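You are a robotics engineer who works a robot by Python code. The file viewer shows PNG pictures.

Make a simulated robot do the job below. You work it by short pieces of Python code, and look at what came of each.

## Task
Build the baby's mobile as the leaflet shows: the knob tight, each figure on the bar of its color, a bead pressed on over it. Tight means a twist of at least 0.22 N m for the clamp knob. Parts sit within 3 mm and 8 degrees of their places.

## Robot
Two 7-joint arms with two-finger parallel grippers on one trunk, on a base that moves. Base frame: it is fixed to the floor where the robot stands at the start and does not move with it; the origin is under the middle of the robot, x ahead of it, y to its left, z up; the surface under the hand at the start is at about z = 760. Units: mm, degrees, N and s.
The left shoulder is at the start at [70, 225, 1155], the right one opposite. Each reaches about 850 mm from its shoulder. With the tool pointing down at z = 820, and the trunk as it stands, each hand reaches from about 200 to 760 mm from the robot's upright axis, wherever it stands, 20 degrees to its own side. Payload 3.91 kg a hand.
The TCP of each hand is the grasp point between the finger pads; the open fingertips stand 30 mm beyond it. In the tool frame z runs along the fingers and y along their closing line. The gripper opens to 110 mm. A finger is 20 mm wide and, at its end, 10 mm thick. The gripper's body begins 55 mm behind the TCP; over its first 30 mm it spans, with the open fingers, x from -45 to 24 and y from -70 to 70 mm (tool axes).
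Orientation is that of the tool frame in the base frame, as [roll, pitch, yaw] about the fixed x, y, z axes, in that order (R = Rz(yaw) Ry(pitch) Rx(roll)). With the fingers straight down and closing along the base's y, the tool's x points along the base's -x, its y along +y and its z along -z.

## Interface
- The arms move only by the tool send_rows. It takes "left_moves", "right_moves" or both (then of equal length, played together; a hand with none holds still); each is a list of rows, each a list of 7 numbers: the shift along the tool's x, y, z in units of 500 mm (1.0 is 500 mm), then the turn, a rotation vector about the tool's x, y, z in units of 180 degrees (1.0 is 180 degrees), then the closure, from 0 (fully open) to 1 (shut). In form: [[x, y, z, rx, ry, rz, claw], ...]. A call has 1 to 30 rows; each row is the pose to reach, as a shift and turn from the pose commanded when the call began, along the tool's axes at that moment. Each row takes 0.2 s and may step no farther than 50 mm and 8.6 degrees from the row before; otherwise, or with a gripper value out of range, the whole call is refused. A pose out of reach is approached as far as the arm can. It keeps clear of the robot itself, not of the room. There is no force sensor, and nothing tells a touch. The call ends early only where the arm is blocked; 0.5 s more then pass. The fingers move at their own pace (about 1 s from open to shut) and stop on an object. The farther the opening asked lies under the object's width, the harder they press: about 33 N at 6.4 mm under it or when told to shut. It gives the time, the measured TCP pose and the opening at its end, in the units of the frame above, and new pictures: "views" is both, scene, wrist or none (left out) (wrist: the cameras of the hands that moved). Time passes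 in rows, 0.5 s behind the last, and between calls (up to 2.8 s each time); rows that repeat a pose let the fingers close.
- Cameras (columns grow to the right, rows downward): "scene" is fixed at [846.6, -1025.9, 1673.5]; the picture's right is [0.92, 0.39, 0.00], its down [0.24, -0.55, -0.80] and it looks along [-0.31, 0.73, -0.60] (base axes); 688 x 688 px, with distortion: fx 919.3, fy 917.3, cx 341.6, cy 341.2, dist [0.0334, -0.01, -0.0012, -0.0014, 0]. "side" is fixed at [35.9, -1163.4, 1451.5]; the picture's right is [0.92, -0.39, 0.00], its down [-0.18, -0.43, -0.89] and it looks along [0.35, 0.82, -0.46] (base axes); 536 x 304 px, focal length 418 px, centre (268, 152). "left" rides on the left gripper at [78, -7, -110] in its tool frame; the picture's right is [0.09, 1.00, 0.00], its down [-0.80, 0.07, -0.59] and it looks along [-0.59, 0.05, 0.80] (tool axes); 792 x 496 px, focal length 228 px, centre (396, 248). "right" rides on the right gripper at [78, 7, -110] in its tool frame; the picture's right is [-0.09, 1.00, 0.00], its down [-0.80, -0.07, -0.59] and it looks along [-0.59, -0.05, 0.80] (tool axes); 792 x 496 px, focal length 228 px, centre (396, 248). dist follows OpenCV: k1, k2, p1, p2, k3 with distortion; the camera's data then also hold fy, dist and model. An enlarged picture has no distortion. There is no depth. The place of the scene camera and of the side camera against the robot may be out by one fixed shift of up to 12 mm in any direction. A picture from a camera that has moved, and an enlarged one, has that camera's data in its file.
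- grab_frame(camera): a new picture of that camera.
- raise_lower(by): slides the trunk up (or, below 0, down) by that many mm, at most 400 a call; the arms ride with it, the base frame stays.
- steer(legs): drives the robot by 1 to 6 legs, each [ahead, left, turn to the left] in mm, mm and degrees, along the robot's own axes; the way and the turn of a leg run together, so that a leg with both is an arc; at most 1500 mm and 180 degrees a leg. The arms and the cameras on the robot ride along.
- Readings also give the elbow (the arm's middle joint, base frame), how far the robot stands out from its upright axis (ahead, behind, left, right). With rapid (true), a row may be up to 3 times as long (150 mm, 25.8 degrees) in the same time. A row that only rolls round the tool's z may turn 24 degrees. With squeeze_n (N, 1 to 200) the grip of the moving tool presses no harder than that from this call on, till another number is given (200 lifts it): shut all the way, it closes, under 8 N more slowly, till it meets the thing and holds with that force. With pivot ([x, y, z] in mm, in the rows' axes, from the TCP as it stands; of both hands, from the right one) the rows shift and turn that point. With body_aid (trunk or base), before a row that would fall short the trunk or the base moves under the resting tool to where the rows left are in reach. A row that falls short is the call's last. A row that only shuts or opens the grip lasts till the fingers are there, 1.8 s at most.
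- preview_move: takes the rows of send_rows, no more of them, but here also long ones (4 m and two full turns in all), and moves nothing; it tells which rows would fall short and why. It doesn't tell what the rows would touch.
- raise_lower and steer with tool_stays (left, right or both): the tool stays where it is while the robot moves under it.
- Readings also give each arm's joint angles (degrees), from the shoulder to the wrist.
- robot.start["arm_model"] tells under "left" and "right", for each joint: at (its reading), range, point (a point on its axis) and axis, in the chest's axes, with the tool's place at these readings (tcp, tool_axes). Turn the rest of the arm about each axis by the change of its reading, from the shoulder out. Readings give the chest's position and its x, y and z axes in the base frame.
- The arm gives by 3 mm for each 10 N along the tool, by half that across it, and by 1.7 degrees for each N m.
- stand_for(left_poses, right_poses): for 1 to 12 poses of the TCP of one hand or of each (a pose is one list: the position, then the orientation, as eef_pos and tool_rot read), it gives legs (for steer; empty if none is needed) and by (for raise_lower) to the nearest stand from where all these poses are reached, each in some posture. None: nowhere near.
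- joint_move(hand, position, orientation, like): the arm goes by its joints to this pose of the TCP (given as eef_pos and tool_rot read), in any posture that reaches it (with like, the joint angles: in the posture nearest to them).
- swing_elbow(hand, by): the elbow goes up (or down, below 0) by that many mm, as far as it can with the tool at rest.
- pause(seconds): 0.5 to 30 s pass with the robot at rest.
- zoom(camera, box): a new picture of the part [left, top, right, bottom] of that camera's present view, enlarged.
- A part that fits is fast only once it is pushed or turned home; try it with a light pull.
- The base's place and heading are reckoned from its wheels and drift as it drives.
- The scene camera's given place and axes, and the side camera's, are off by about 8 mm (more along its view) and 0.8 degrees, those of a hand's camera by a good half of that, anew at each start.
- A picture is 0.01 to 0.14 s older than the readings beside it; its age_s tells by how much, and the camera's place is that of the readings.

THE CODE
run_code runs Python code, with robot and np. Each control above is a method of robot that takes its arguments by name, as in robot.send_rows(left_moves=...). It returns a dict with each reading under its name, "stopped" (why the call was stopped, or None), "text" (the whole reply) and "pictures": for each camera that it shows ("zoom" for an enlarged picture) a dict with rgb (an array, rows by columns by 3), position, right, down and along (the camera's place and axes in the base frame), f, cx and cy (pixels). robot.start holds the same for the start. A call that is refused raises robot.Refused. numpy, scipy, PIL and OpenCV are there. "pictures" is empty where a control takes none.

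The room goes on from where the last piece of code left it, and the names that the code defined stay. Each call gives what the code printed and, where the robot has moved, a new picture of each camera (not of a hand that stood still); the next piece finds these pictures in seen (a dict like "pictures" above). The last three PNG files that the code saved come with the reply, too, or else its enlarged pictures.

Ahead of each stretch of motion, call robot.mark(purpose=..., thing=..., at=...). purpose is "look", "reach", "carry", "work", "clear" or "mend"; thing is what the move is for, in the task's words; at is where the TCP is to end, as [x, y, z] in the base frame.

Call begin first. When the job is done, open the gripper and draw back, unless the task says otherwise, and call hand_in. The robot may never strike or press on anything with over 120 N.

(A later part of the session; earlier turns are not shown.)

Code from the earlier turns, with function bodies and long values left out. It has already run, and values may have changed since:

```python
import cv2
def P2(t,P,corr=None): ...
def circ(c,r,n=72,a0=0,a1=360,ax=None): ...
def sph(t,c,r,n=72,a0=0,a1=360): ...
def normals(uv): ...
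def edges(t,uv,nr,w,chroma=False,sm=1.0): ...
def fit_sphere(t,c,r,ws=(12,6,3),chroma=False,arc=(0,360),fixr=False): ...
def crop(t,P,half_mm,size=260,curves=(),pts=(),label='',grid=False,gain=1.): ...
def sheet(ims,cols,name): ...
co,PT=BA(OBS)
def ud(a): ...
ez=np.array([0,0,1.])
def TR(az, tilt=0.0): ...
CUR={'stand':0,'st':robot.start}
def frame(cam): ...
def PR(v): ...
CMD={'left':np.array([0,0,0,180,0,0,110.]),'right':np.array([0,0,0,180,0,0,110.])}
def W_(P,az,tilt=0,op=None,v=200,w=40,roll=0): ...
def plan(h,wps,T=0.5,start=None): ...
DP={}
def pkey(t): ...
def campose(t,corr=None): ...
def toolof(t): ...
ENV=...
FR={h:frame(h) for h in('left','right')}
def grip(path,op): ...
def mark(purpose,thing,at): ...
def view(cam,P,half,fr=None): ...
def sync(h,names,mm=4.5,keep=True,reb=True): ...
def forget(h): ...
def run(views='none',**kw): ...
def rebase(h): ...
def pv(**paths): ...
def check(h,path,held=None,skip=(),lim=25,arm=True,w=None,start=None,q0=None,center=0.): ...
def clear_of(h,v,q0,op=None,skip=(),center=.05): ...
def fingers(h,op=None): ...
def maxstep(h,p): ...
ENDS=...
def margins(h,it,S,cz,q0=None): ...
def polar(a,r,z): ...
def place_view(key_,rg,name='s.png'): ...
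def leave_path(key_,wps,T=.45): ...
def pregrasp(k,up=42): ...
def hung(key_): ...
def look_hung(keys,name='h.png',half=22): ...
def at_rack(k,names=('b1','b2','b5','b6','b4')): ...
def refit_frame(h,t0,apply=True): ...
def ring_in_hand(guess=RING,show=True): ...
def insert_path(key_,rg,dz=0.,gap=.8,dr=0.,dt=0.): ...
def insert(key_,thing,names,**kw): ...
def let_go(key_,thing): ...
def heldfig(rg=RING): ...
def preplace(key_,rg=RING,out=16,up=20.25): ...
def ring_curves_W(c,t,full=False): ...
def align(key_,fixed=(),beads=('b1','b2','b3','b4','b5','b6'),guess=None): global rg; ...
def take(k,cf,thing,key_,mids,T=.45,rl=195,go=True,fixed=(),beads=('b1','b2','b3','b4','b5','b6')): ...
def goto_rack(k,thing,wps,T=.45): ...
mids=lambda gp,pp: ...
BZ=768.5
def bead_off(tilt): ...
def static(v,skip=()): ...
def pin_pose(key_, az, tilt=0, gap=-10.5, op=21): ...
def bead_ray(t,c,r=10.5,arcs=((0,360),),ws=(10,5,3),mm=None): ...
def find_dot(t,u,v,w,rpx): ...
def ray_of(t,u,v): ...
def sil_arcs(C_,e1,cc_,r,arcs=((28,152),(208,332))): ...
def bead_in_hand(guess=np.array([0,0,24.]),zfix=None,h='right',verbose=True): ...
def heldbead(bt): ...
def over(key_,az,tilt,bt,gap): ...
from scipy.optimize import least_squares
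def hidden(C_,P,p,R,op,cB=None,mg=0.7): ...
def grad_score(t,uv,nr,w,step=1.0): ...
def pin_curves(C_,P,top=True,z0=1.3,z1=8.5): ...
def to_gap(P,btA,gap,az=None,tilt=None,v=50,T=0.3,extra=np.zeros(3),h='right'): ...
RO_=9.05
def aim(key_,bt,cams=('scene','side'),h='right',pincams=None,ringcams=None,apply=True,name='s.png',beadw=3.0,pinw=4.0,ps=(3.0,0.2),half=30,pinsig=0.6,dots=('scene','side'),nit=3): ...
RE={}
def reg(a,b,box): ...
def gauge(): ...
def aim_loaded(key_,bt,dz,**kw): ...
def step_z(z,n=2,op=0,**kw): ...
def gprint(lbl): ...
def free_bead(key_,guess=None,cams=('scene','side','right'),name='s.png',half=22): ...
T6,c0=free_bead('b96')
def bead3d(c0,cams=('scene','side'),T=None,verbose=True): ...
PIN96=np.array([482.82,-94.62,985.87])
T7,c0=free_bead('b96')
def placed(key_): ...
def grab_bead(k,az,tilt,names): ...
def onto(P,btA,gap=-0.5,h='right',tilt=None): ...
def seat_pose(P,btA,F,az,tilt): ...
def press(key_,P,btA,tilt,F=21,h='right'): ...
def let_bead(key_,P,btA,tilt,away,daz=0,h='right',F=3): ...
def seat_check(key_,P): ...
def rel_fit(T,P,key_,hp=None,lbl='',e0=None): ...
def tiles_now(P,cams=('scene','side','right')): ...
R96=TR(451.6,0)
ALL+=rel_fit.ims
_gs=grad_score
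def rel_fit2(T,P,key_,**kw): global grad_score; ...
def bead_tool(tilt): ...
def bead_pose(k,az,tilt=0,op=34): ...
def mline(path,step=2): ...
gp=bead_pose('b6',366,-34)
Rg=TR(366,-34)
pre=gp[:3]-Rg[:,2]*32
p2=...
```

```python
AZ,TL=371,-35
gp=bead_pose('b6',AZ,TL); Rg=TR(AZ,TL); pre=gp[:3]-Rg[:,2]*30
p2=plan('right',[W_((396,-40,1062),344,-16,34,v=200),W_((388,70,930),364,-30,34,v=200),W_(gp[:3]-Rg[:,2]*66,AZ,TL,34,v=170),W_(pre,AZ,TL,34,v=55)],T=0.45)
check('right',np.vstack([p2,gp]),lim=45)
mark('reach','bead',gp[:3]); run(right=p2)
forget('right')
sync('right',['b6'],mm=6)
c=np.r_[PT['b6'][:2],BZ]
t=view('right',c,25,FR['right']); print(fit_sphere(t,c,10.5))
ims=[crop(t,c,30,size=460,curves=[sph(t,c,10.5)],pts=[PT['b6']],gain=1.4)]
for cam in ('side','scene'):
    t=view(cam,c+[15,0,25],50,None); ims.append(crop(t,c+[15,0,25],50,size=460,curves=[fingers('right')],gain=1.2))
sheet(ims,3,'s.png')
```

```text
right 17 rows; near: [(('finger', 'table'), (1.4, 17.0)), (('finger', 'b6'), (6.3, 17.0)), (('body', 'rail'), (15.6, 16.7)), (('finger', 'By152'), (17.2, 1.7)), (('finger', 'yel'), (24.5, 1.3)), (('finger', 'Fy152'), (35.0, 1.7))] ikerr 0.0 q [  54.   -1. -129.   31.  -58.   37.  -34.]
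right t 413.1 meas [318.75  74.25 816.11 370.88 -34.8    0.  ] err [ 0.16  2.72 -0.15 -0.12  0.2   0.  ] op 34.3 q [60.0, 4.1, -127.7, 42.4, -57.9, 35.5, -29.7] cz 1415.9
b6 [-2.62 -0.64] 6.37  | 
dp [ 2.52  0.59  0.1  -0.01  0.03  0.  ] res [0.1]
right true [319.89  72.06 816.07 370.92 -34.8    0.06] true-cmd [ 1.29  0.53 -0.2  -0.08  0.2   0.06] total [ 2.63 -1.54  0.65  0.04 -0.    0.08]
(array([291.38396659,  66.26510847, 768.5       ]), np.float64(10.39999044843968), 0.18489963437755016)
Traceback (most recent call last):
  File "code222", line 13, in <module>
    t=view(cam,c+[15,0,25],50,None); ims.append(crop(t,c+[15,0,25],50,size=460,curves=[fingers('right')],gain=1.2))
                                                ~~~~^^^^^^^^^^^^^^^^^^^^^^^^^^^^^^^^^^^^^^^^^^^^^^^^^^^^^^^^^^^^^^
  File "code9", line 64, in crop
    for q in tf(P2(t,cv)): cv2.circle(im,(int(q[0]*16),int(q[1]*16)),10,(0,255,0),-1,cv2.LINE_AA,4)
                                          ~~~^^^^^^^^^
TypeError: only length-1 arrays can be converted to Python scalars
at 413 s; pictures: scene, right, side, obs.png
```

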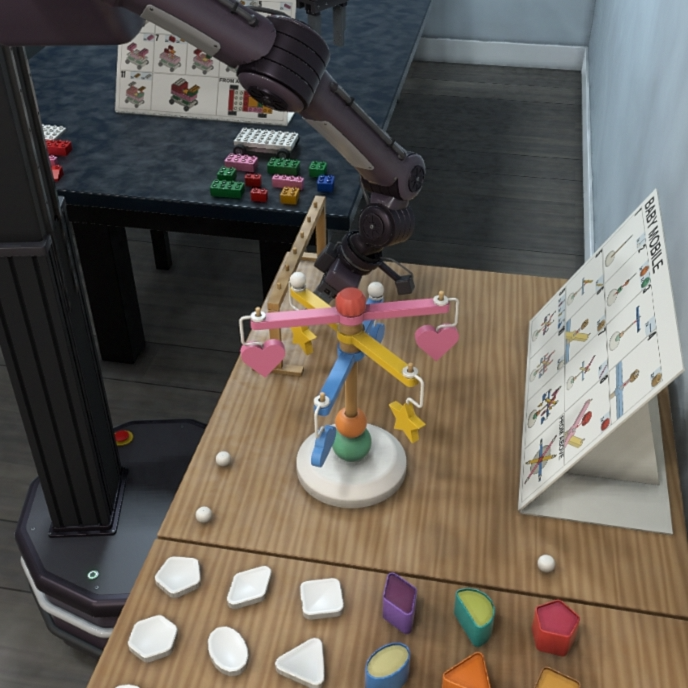

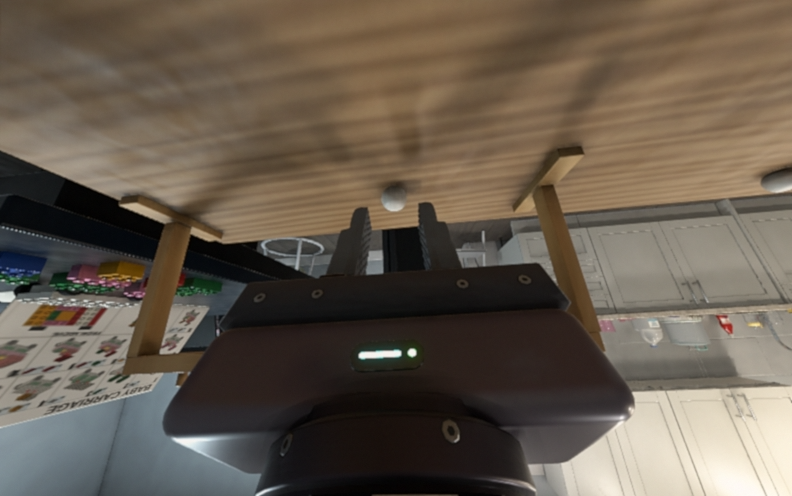

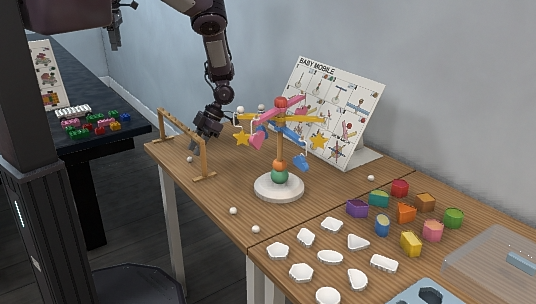

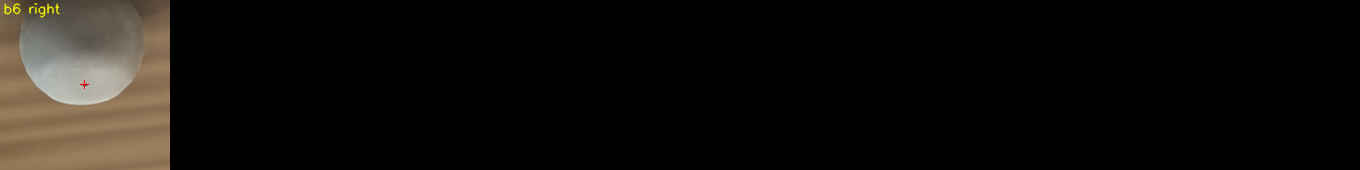

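```python
c=np.r_[PT['b6'][:2],BZ]
t=view('right',c,25,FR['right'])
ims=[crop(t,c,30,size=560,curves=[sph(t,c,10.5)],pts=[PT['b6']],gain=1.4)]
def finger_outline(h='right'):
    p,R=toolof(FR[h]); op=CUR['st'][h+'_opening']; o=[]
    for s in (-1,1):
        for y in (op/2,op/2+10):
            o.append(p+np.r_[[[x,s*y,z] for x in (-10,10) for z in np.linspace(0,30,11)]+[[x,s*y,30] for x in np.linspace(-10,10,9)]]@R.T)
    return o
t=view('side',c+[15,0,22],50,None); ims.append(crop(t,c+[15,0,22],45,size=560,curves=finger_outline()+[sph(t,c,10.5,30)],gain=1.4))
sheet(ims,2,'s.png')
```

```text
at 413 s; pictures: s.png
```

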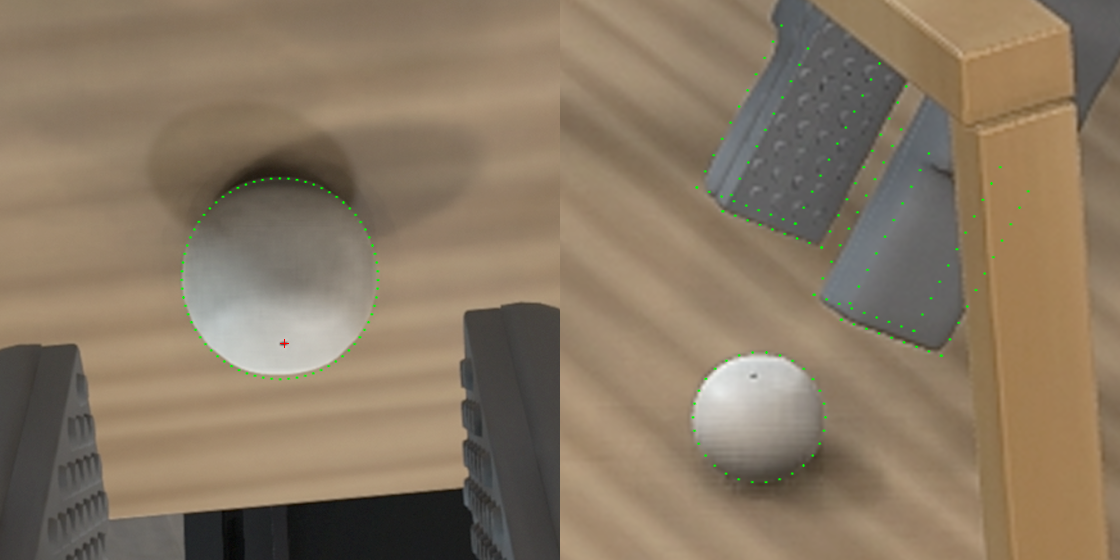

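```python
def grab_bead(k,az,tilt,names=()):
    gp=bead_pose(k,az,tilt)
    pa=grip(plan('right',[W_(gp[:3],az,tilt,34,v=70)],T=0.3),0)
    run(right=pa)
    forget('right'); sync('right',[k]+list(names),mm=5)
    p,R=toolof(FR['right']); bw=R.T@(np.r_[PT[k][:2],BZ]-p); print('by table',np.round(bw,2))
    bt,ax=bead_in_hand(bw,zfix=bw[2])
    ENV.pop(k,None); sheet([bead_in_hand.im],1,'s.png')
    return bt
bt=grab_bead('b6',AZ,TL,['b1'] if False else [])
c0_=CMD['right'][:3].copy()
P_=over('b276',280,-35,bt,16)
print(P_)
for nm,wps in dict(
  top=[W_(c0_-Rg[:,2]*60+[0,0,4],AZ,TL,0,v=120),W_((395,70,950),362,-30,0,v=220),W_((410,-40,1105),335,-24,0,v=220),W_((480,-270,1108),295,-30,0,v=230),W_(P_+[0,3,26],281,-35,0,v=180),W_(P_,280,-35,0,v=40)],
  ).items():
    pa=plan('right',wps,T=0.45)
    print(nm,len(pa),maxstep('right',pa)); check('right',pa,held=heldbead(bt),lim=45); print(mline(pa))
pv(right=np.vstack([pa,np.r_[over('b276',280,-35,bt,-18),280,-35,0,0]]))
```

```text
right t 414.9 meas [300.45  68.45 792.22 370.88 -34.9    0.  ] err [-1.26  0.21  0.52 -0.12  0.1   0.  ] op 19.2 q [56.2, 2.2, -128.8, 38.9, -55.6, 35.3, -29.5] cz 1415.9
b6 [-2.49 -0.22] 5.13  | 
dp [ 2.43  0.22  0.02 -0.    0.02  0.  ] res [0.0]
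right true [299.97  67.73 791.43 370.92 -35.03   0.11] true-cmd [-1.73 -0.52 -0.26 -0.08 -0.03  0.11] total [ 0.9  -2.06  0.39 -0.05 -0.03  0.19]
by table [ 5.63 -0.12 24.05]
bead tool [ 5.82  0.08 24.05] by radius [ 4.47 -0.05 26.62] world [291.1   65.98 768.39] e 0.38 axis lean deg (x,y) [-1.4  1.8] dot 0.24
[ 508.52120338 -321.71374548 1032.94077026]
top 23 (np.float64(45.1), np.float64(7.59))
right 23 rows; near: [(('held', 'table'), (-2.1, 0.0)), (('finger', 'table'), (1.1, 0.0)), (('held', 'blue'), (12.7, 23.0)), (('body', 'rail'), (13.9, 1.3)), (('finger', 'blue'), (17.2, 23.0)), (('finger', 'knob'), (23.5, 15.7)), (('held', 'Fb276'), (24.2, 23.0)), (('held', 'knob'), (25.5, 15.3)), (('finger', 'Fb276'), (27.4, 23.0)), (('finger', 'post'), (35.1, 15.3)), (('held', 'post'), (39.2, 15.3)), (('held', 'pink'), (43.1, 15.7)), (('finger', 'rail'), (43.3, 4.7))] ikerr 0.0 q [  83.   87. -116.   70.  -57.   46.    3.]
[20, 18, 17, 17, 16, 12, 8, 6, 10, 20, 24, 26]
preview 24 rows: every row is in reach
at 415 s; pictures: scene, right, side, obs.png, s.png
```

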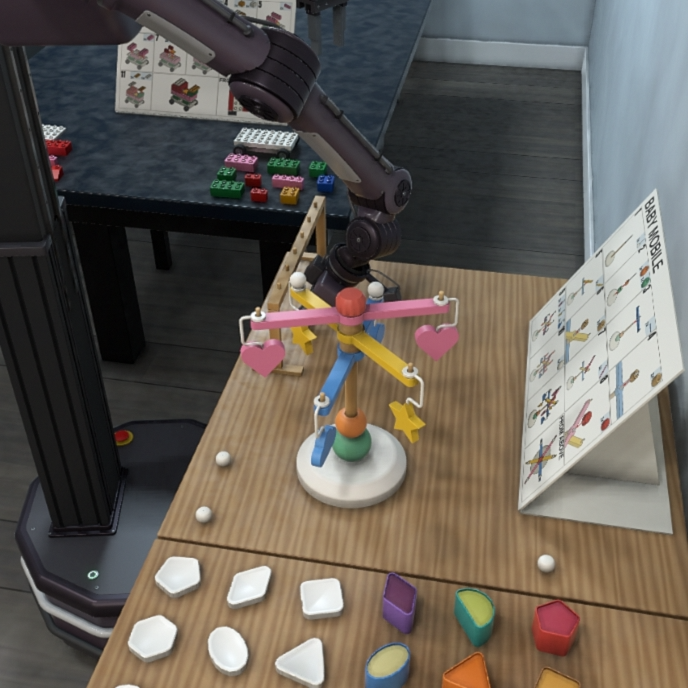

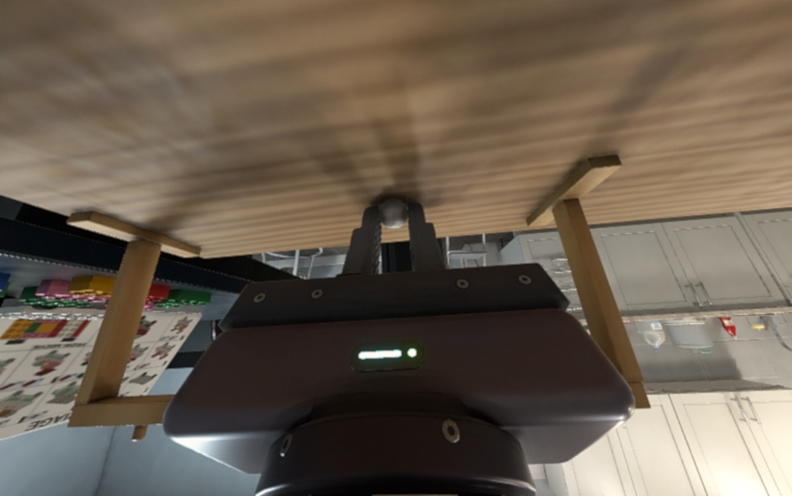

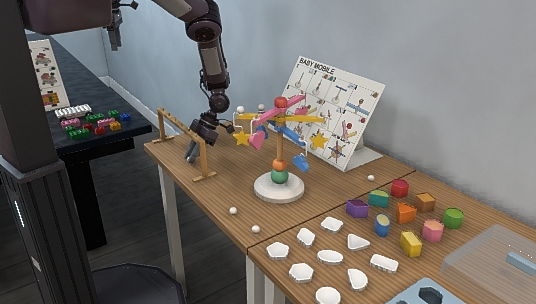

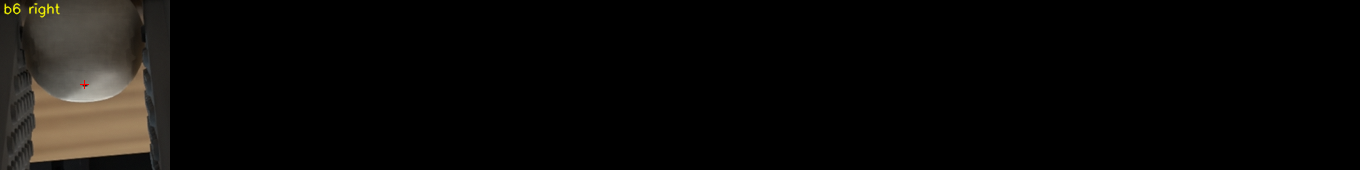

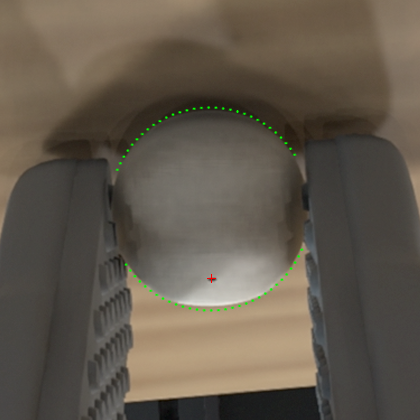

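```python
bt,ax=bead_in_hand(bt,zfix=24.8)
P_=over('b276',278,-35,bt,16)
wps=[W_(c0_-Rg[:,2]*60+[3,0,2],AZ,TL,0,v=120),W_((397,70,950),362,-29,0,v=220),W_((410,-40,1105),335,-20,0,v=220),W_((470,-265,1110),295,-28,0,v=230),W_(P_+[0,2,26],279,-35,0,v=180),W_(P_,278,-35,0,v=40)]
pa=plan('right',wps,T=0.45)
print(len(pa),maxstep('right',pa)); check('right',pa,held=heldbead(bt),lim=30); print(mline(pa))
mark('carry','bead',over('b276',278,-35,bt,-10))
run(right=pa)
btA,PA=aim('b276',bt,beadw=4,pinw=4.5,apply=False)
```

```text
bead tool [ 5.44  0.03 24.8 ] by radius [ 4.47 -0.06 26.64] world [290.37  65.88 768.  ] e 0.33 axis lean deg (x,y) [-2.2  1.8] dot 0.25
23 (np.float64(45.1), np.float64(7.9))
right 23 rows; near: [(('held', 'table'), (-2.5, 0.0)), (('finger', 'table'), (1.1, 0.0)), (('held', 'blue'), (12.7, 23.0)), (('body', 'rail'), (14.3, 0.0)), (('finger', 'blue'), (17.6, 23.0)), (('held', 'Fb276'), (24.2, 23.0)), (('finger', 'knob'), (25.6, 15.7)), (('finger', 'Fb276'), (27.8, 23.0)), (('held', 'knob'), (29.2, 15.3))] ikerr 0.0 q [  84.   88. -117.   71.  -55.   45.    6.]
[20, 19, 17, 17, 16, 12, 8, 6, 11, 22, 26, 28]
right t 420.5 meas [ 508.14 -321.12 1034.09  278.08  -35.1    -0.21] err [-0.13  1.38  0.75  0.08 -0.1  -0.21] op 19.3 q [76.2, 88.5, -108.7, 72.1, -55.2, 44.3, 5.8] cz 1418.4
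bead tool [ 5.36  0.   24.8 ] by radius [ 4.49 -0.08 26.45] world [ 508.32 -310.23 1009.38] e 0.38 axis lean deg (x,y) [1.6 2. ] dot 0.26
scene bead [-0.8  0.6] 2.9 | side bead [-0.4  0.4] 1.9 | right ring [1.4 1. ] 2.4 | scene ring [-1.3  0. ] 1.5 | side ring [-1.3 -0.4] 1.3 | 
res [('scene', 'bead', 32, 0.03), ('side', 'bead', 30, 0.29), ('right', 'pin', 48, 0.05), ('scene', 'pin', 64, 0.2), ('side', 'pin', 46, 0.11), ('right', 'ring', 42, 0.19), ('scene', 'ring', 41, 0.16), ('side', 'ring', 31, 0.13)] dots []
x [ 2.24 -0.99 -2.55  0.05  0.01 -0.   -1.14 -0.11 -0.06  0.22 -0.69 -0.16] bead-pin [ 0.52 -0.28 23.36] +- [0.15 0.54 0.39] pin [ 505.74 -312.94  985.92]
at 421 s; pictures: scene, right, side, s.png
```

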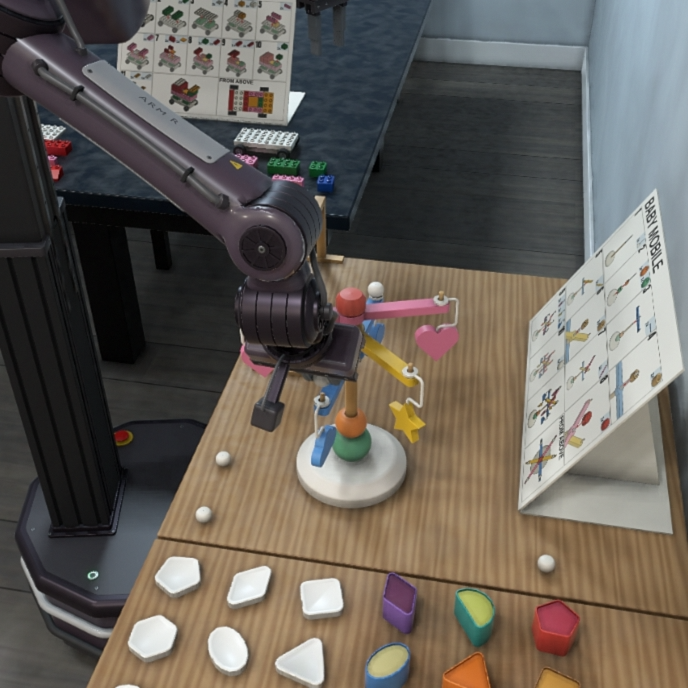

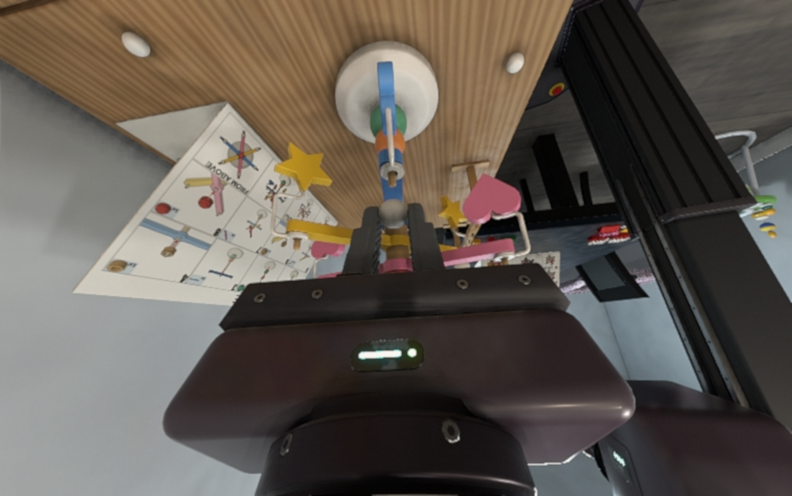

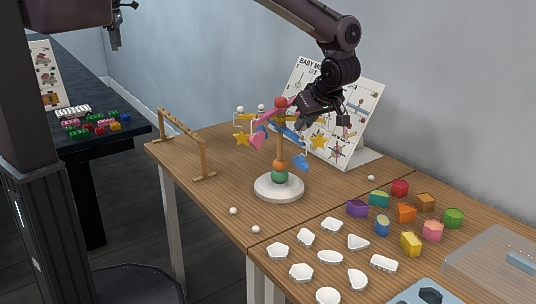

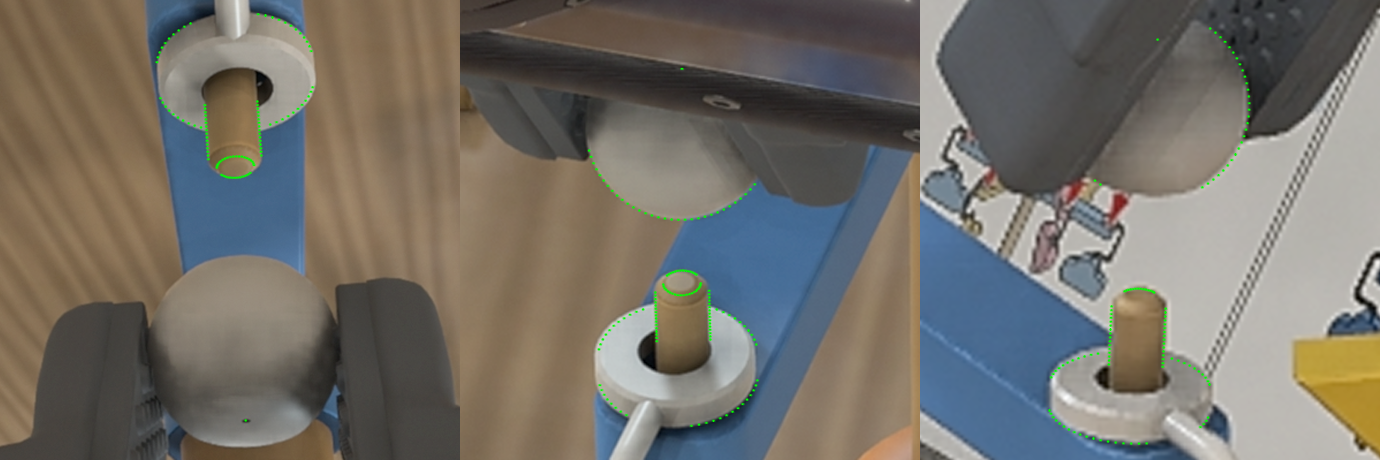

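```python
PT['b276']=PA.copy(); rebase('right')
btA,PA=aim('b276',btA,beadw=1.2,pinw=1.2,nit=5)
RE['b276']=aim.ring; PT['b276']=PA.copy()
pa=onto(PA,btA,0.5,tilt=-35); print(len(pa))
run(right=pa)
btA,PA=aim('b276',btA,beadw=2.5,pinw=2.5,pinsig=0.3,nit=4)
```

```text
right true [ 507.8  -323.02 1032.59  278.15  -35.32   -0.29] true-cmd [-0.47 -0.52 -0.75  0.15 -0.32 -0.29] total [ 0.43 -2.58 -0.35  0.1  -0.36 -0.09]
bead tool [ 5.38  0.01 24.75] by radius [ 4.5  -0.08 26.43] world [ 508.33 -310.28 1009.41] e 0.38 axis lean deg (x,y) [1.7 1.9] dot 0.26
scene bead [-0.2 -0.2] 1.9 | side bead [-0.4  0. ] 1.3 | right ring [0.8 0. ] 1.7 | scene ring [-1.1 -0.4] 1.6 | side ring [-0.4 -0.4] 1.2 | 
res [('scene', 'bead', 32, 0.04), ('side', 'bead', 28, 0.23), ('right', 'pin', 48, 0.05), ('scene', 'pin', 66, 0.16), ('side', 'pin', 46, 0.1), ('right', 'ring', 42, 0.19), ('scene', 'ring', 41, 0.12), ('side', 'ring', 32, 0.11)] dots []
x [ 2.3  -1.03 -2.49  0.03  0.01  0.01 -0.1  -0.11 -0.06  0.11 -0.65 -0.16] bead-pin [ 0.55 -0.18 23.27] +- [0.15 0.53 0.38] pin [ 505.64 -313.05  986.02]
right true [ 507.73 -322.98 1032.56  278.14  -35.34   -0.3 ] true-cmd [-0.07  0.05 -0.02 -0.01 -0.01 -0.02] total [ 0.36 -2.53 -0.38  0.09 -0.37 -0.11]
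4
right t 421.8 meas [ 507.64 -318.92 1017.99  278.18  -34.8    -0.01] err [ 0.61  3.76  0.13  0.04  0.2  -0.01] op 19.3 q [74.1, 87.3, -109.6, 71.5, -51.5, 44.4, 7.4] cz 1418.4
bead tool [ 5.45  0.04 24.7 ] by radius [ 4.44 -0.06 26.6 ] world [ 508.26 -310.05  994.07] e 0.46 axis lean deg (x,y) [1.5 2.9] dot 0.26
scene bead [ 0.9 -0.9] 2.2 | side bead [-0.4 -1.3] 1.5 | right ring [ 0.6 -0.9] 2.1 | scene ring [-0.4 -0.2] 1.5 | side ring [ 0.  -0.9] 1.2 | 
res [('scene', 'bead', 32, 0.07), ('side', 'bead', 31, 0.32), ('right', 'pin', 25, 0.06), ('scene', 'pin', 19, 0.18), ('side', 'pin', 28, 0.18), ('right', 'ring', 42, 0.19), ('scene', 'ring', 41, 0.19), ('side', 'ring', 32, 0.14)] dots []
x [ 2.3   0.23 -2.03  0.02  0.01  0.01  0.01 -0.05 -0.03  0.08 -0.67 -0.17] bead-pin [0.47 0.99 8.92] +- [0.11 0.52 0.39] pin [ 505.65 -313.1   986.1 ]
right true [ 507.56 -321.64 1018.38  278.25  -34.9    -0.02] true-cmd [ 0.52  1.05  0.52  0.11  0.1  -0.02] total [ 0.88 -1.49  0.15  0.21 -0.27 -0.14]
at 422 s; pictures: scene, right, side, s.png
```

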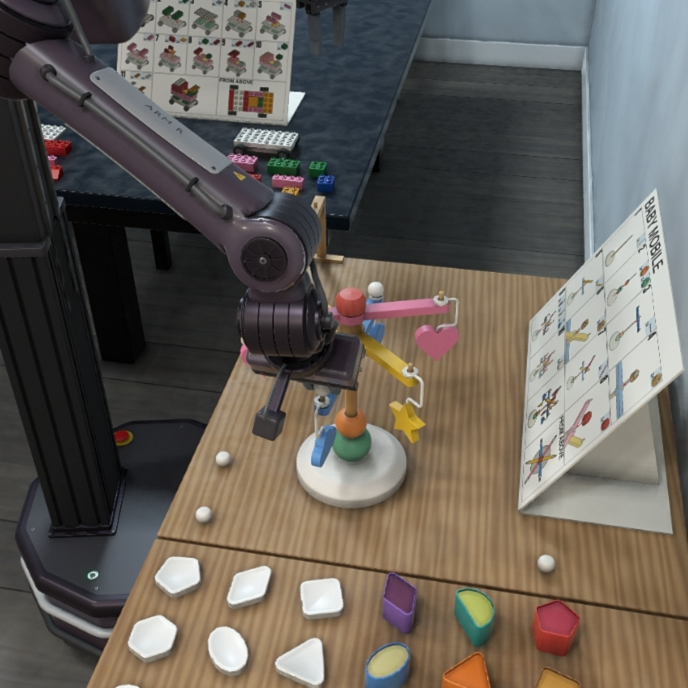

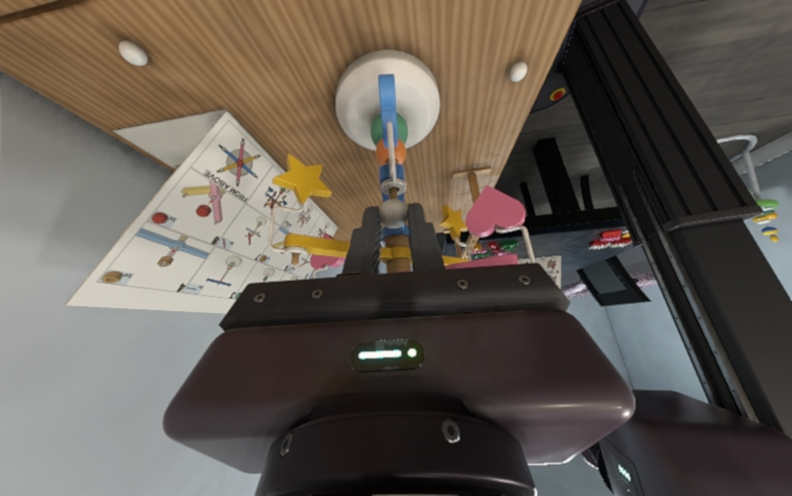

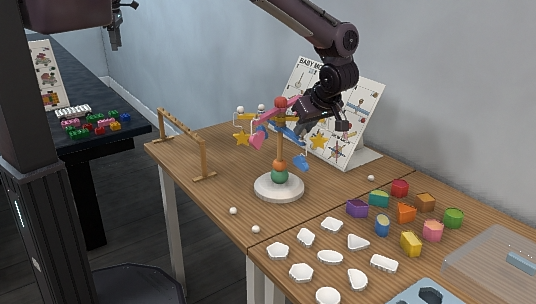

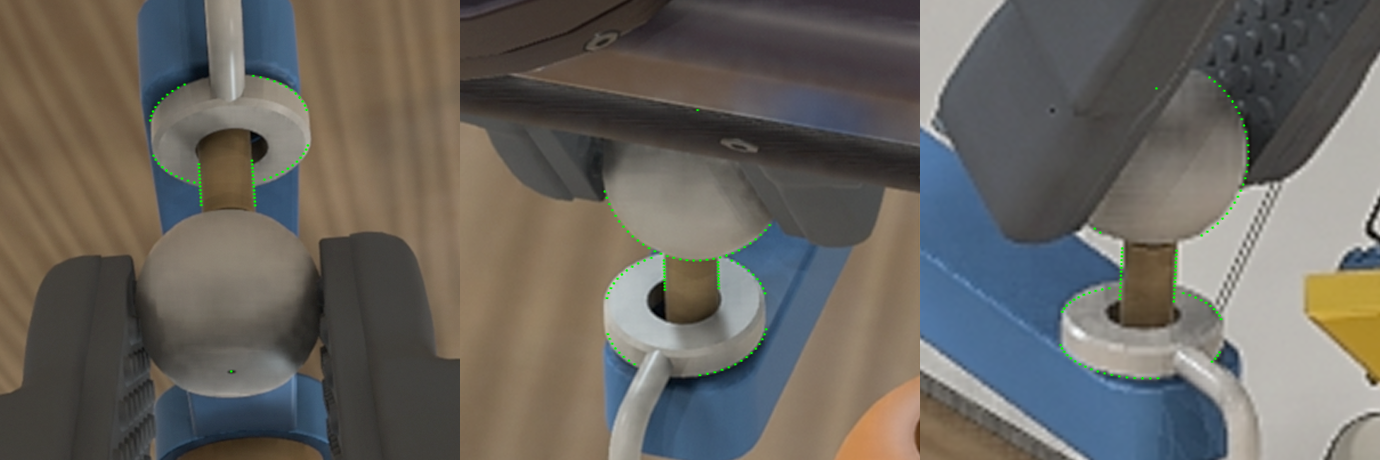

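```python
press('b276',PA+np.array([0,-0.2,0]),btA,-35)
```

```text
5 rows
right t 423.1 meas [ 507.84 -321.52 1004.99  278.38  -35.      0.09] err [ 0.97 -0.12  3.98  0.13 -0.    0.09] op 19.3 q [71.8, 85.7, -110.3, 69.9, -47.8, 45.8, 8.6] cz 1419.0
bead tool [ 6.08 -0.01 24.67] by radius [ 8.61  0.23 19.82] world [ 506.14 -312.81  983.14] e 0.5 axis lean deg (x,y) [-2.4 23.9] dot 0.27
at 423 s; pictures: scene, right, side, press.png
```

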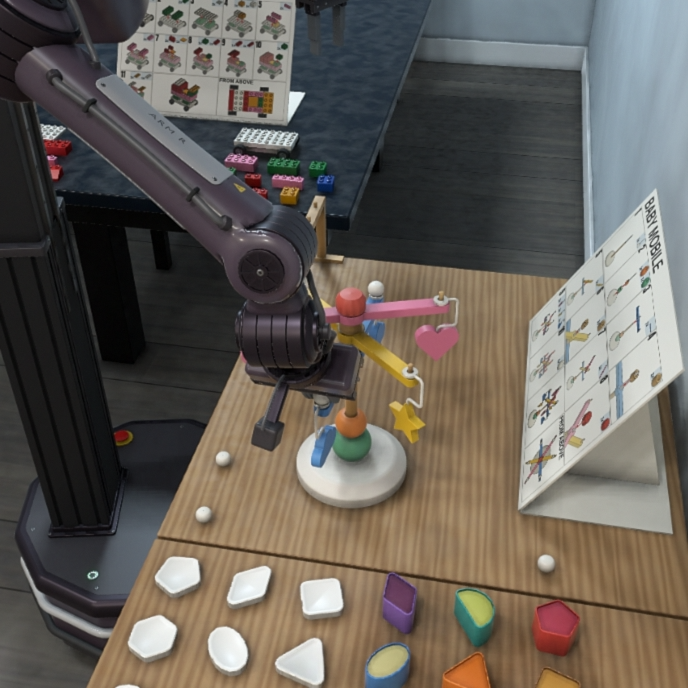

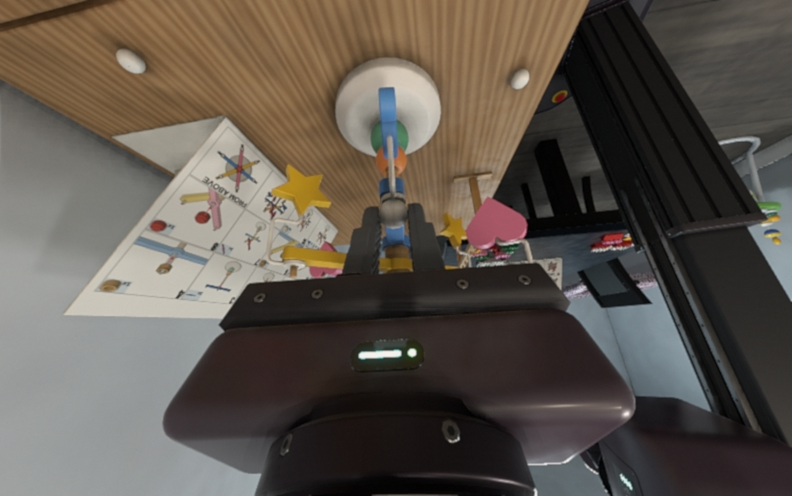

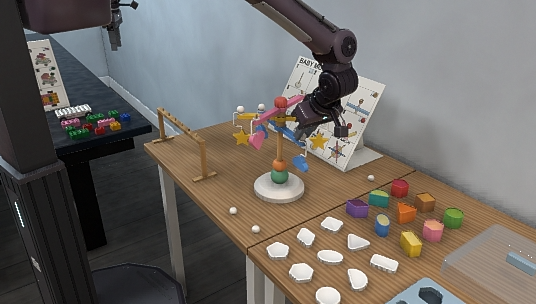

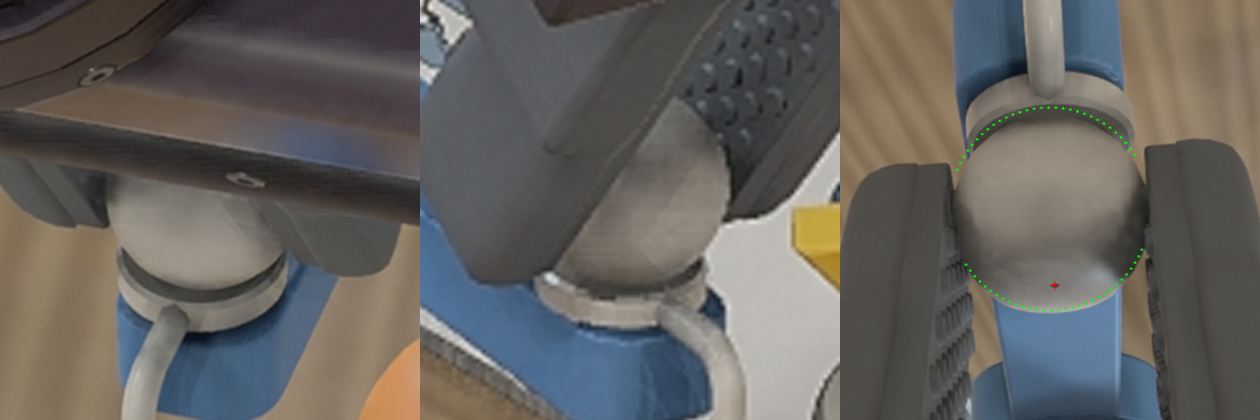

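```python
b=let_bead('b276',PA,btA,-35,(-14,-16,-4))
rel_fit2(tiles_now(PT['b276']),PT['b276'],'b276',lbl='now'); sheet(rel_fit.ims,3,'s.png')
```

```text
right t 425.3 meas [ 493.63 -343.62 1037.69  278.08  -35.     -0.01] err [-0.24  0.52  0.71 -0.17 -0.   -0.01] op 34.0 q [74.7, 91.4, -107.2, 72.3, -57.2, 44.7, 2.6] cz 1419.1
bead [ 505.27 -313.04  984.42] dots ['side']
b276 bead - pin [-0.39  0.06 -1.69] ring dz,dlat (scene, side) [array([-0.81,  0.6 ]), array([-0.82,  0.16])]
now b276 bead-ring [0.82 0.34 9.11] +- [0.07 0.24 0.19] bead-pin [-0.33 -0.03 -1.82] cost 7.0
at 425 s; pictures: scene, right, side, seat.png, s.png
```

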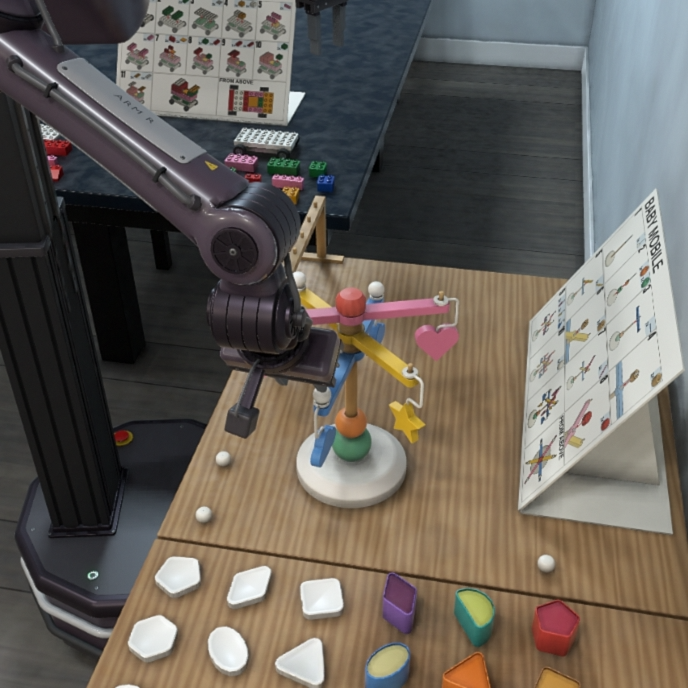

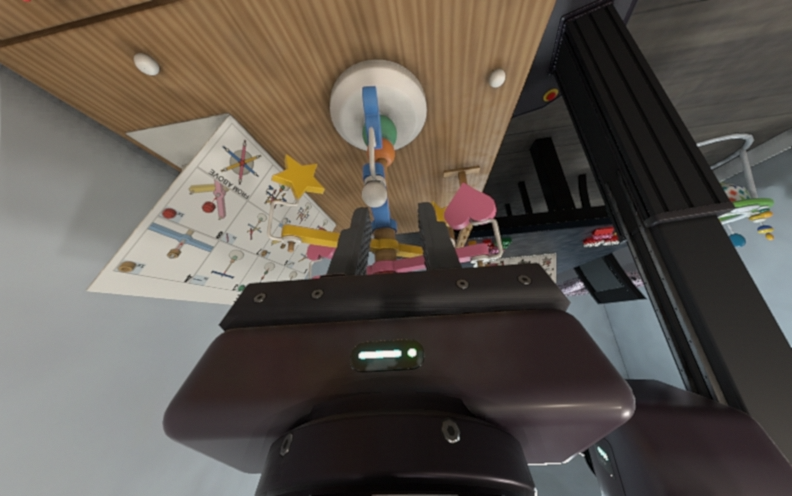

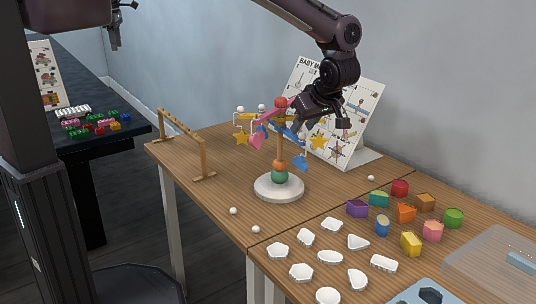

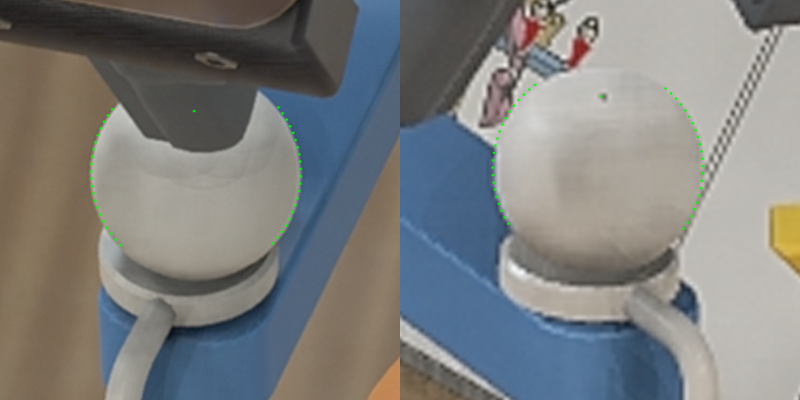

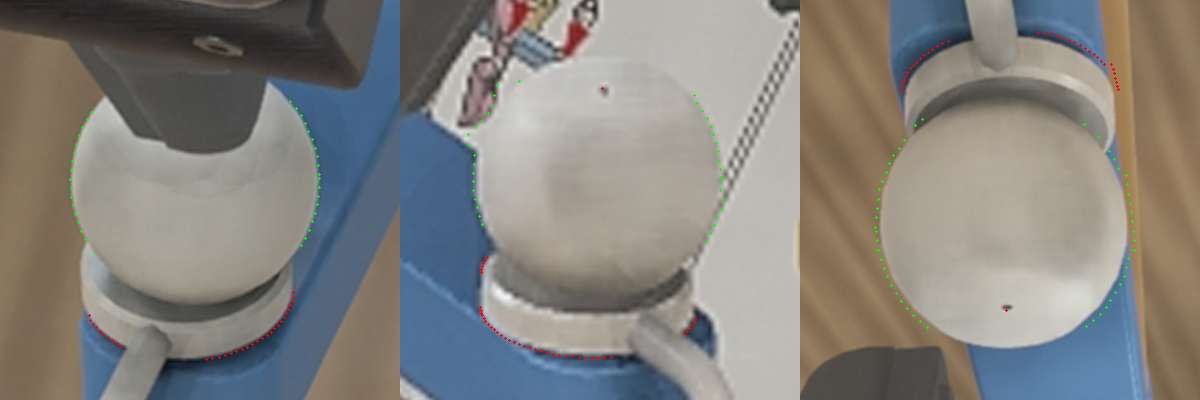

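```python
AZ,TL=310,0
gp=bead_pose('b2',AZ,TL); pre=gp[:3]+30*ez
p2=plan('right',[W_((425,-385,1000),288,-22,34,v=180),W_((352,-382,900),304,-5,34,v=180),W_(pre+[-2,-4,30],AZ,TL,34,v=150),W_(pre,AZ,TL,34,v=55)],T=0.45)
print(len(p2),maxstep('right',p2))
check('right',np.vstack([p2,gp]),lim=45); print(mline(p2))
pv(right=np.vstack([p2,gp]))
```

```text
13 (np.float64(34.8), np.float64(6.56))
right 14 rows; near: [(('finger', 'table'), (2.3, 14.0)), (('finger', 'b2'), (6.3, 14.0)), (('finger', 'Bb276'), (13.7, 1.7)), (('body', 'Fp212'), (23.5, 12.7)), (('finger', 'blue'), (23.8, 1.3)), (('finger', 'Fb276'), (24.2, 1.7)), (('j6', 'Fp212'), (26.6, 14.0)), (('finger', 'legFR'), (32.3, 14.0)), (('j6', 'pink'), (43.3, 13.0))] ikerr 0.0 q [  50.   71. -130.   79.  -11.   -1.   -1.]
[27, 30, 39, 40, 44, 46, 46]
preview 14 rows: every row is in reach
at 425 s; pictures: scene, side
```

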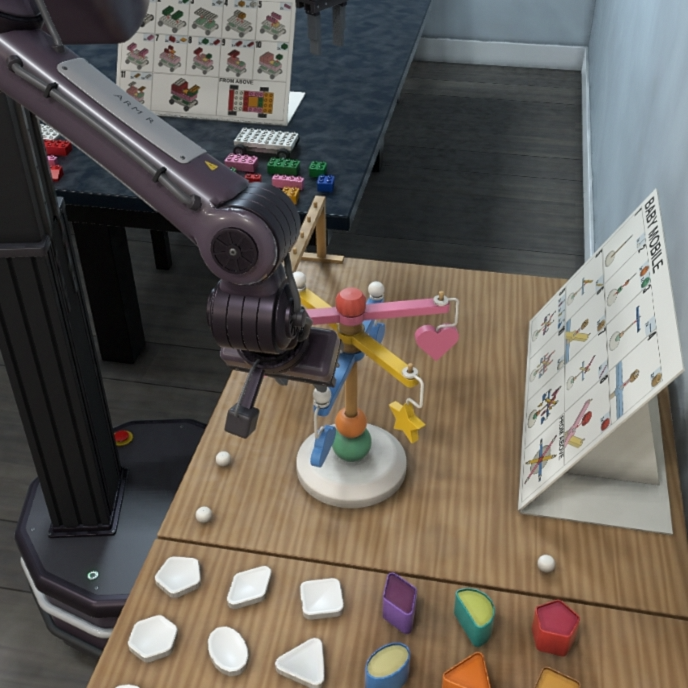

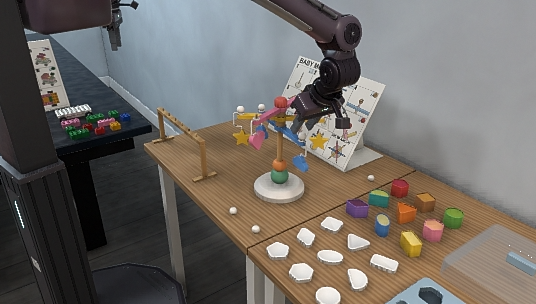

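```python
AZ,TL=310,-6
gp=bead_pose('b2',AZ,TL); Rg=TR(AZ,TL); pre=gp[:3]-30*Rg[:,2]
p2=plan('right',[W_((432,-388,1005),288,-24,34,v=180),W_((362,-384,900),304,-10,34,v=180),W_(gp[:3]-60*Rg[:,2]+[0,-3,0],AZ,TL,34,v=150),W_(pre,AZ,TL,34,v=55)],T=0.45)
check('right',np.vstack([p2,gp]),lim=45)
mark('reach','bead',gp[:3]); run(right=p2)
forget('right')
sync('right',['b2','b1'],mm=6)
rel_fit2(tiles_now(PT['b276'],('scene','side')),PT['b276']+[-0.3,0,-0.6],'b276',lbl='now'); sheet(rel_fit.ims,3,'s.png')
```

```text
right 14 rows; near: [(('finger', 'table'), (1.7, 14.0)), (('finger', 'b2'), (6.3, 14.0)), (('finger', 'Bb276'), (15.0, 1.7)), (('finger', 'blue'), (24.8, 1.3)), (('finger', 'Fb276'), (25.1, 1.7)), (('finger', 'legFR'), (31.7, 14.0)), (('body', 'Fp212'), (39.8, 13.0)), (('j6', 'Fp212'), (42.4, 14.0))] ikerr 0.0 q [  49.   71. -129.   75.  -12.    8.   -2.]
right t 428.2 meas [ 358.71 -364.07  821.8   309.68   -6.1     0.2 ] err [-0.77  2.97 -0.61 -0.32 -0.1   0.2 ] op 34.0 q [49.5, 77.9, -123.1, 81.6, -17.3, 6.3, -6.7] cz 1418.2
b2 [-1.96 -0.02] 11.0  | 
dp [ 1.89  0.03  0.   -0.    0.02  0.  ] res [0.0]
right true [ 358.75 -365.67  822.32  309.76   -6.16    0.11] true-cmd [-0.72  1.36 -0.08 -0.24 -0.16  0.11] total [ 0.16 -0.12  0.06 -0.03 -0.44 -0.03]
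now b276 bead-ring [0.81 0.29 9.39] +- [0.11 0.24 0.21] bead-pin [-0.09 -0.21 -0.93] cost 3.8
at 428 s; pictures: scene, right, side, obs.png, s.png
```

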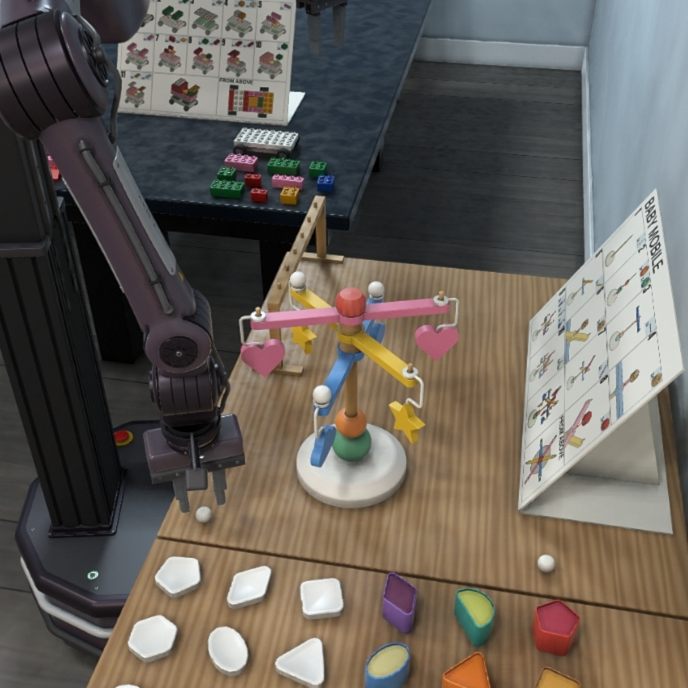

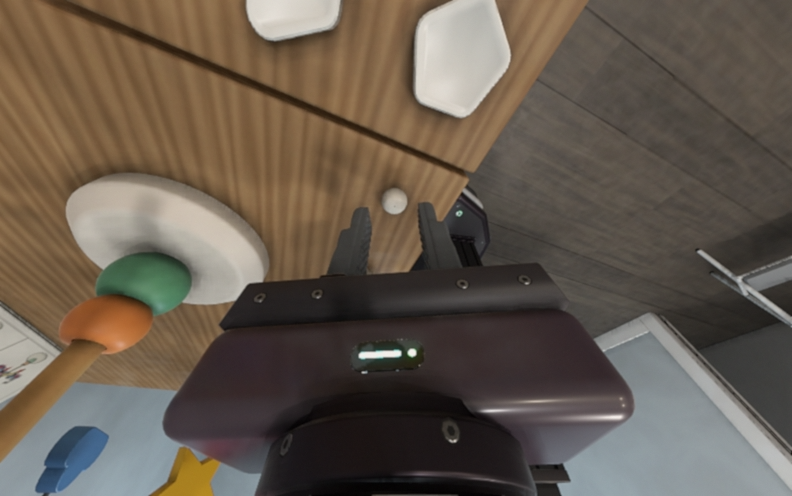

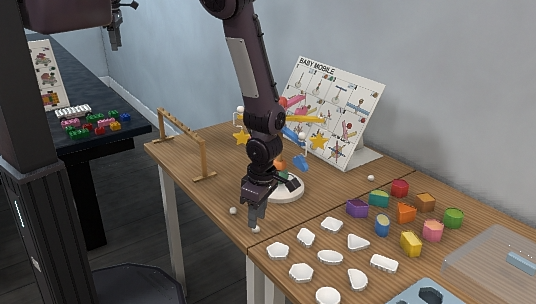

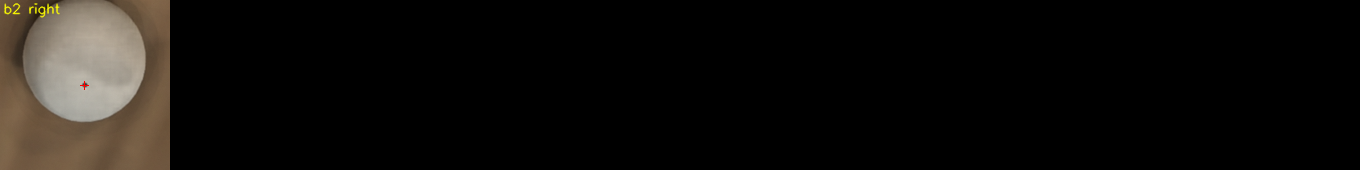

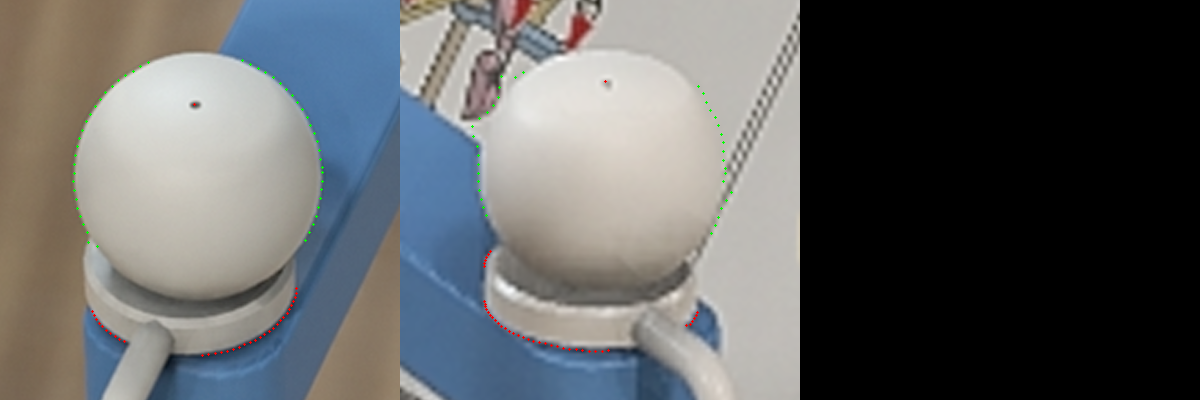

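```python
c=np.r_[PT['b2'][:2],BZ]; t=view('right',c,25,FR['right']); cf,rf,ef=fit_sphere(t,c,10.5)
C_=campose(t)[0]; L=np.linalg.norm(c-C_); print('radius',rf,'depth error',L*(10.48/rf-1))
bt=grab_bead('b2',AZ,TL)
c0_=CMD['right'][:3].copy()
P_=over('y332',312,TL,bt,20); print(P_)
wps=[W_(c0_-Rg[:,2]*50,AZ,TL,0,v=130),W_((385,-385,1000),AZ,TL,0,v=220),W_((480,-345,1075),311,TL,0,v=220),W_(P_+[-3,-2,24],312,TL,0,v=200),W_(P_,312,TL,0,v=40)]
pa=plan('right',wps,T=0.45)
print(len(pa),maxstep('right',pa)); check('right',pa,held=heldbead(bt),lim=40); print(mline(pa))
pv(right=np.vstack([pa,np.r_[over('y332',312,TL,bt,-18),312,TL,0,0]]))
```

```text
radius 10.391183359187645 depth error 1.6276240335150456
right t 430.6 meas [ 356.3  -363.67  793.3   310.18   -5.7    -0.  ] err [-1.15  0.97  0.73  0.18  0.3  -0.  ] op 19.5 q [45.0, 72.0, -123.1, 75.4, -13.4, 7.3, -4.5] cz 1418.2
b2 [-0.91 -0.29] 8.13  | 
dp [ 0.87  0.28  0.02 -0.    0.01  0.  ] res [0.0]
right true [ 357.4  -364.47  793.3   310.3    -5.81   -0.03] true-cmd [-0.06  0.16  0.73  0.3   0.19 -0.03] total [ 0.1   0.04  0.79  0.27 -0.25 -0.05]
by table [ 0.15  0.04 24.91]
bead tool [ 0.35  0.   24.91] by radius [-0.07 -0.03 25.66] world [ 355.98 -362.82  768.48] e 0.09 axis lean deg (x,y) [0.1 0.3] dot 0.34
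[ 592.72386842 -257.4798525  1066.70851599]
18 (np.float64(41.9), np.float64(0.33))
right 18 rows; near: [(('held', 'table'), (-0.2, 0.0)), (('finger', 'table'), (2.4, 0.0)), (('held', 'yel'), (18.7, 18.0)), (('finger', 'yel'), (23.0, 18.0)), (('held', 'legFR'), (29.8, 0.0)), (('held', 'Fy332'), (29.9, 18.0)), (('finger', 'legFR'), (32.4, 0.0)), (('finger', 'Fy332'), (32.9, 18.0)), (('body', 'Fp212'), (39.4, 2.0))] ikerr 0.0 q [ 76.  69. -87.  66. -80.   5. -19.]
[47, 45, 40, 30, 15, 7, 6, 8, 9]
preview 19 rows: every row is in reach
at 431 s; pictures: scene, right, side, obs.png, s.png
```

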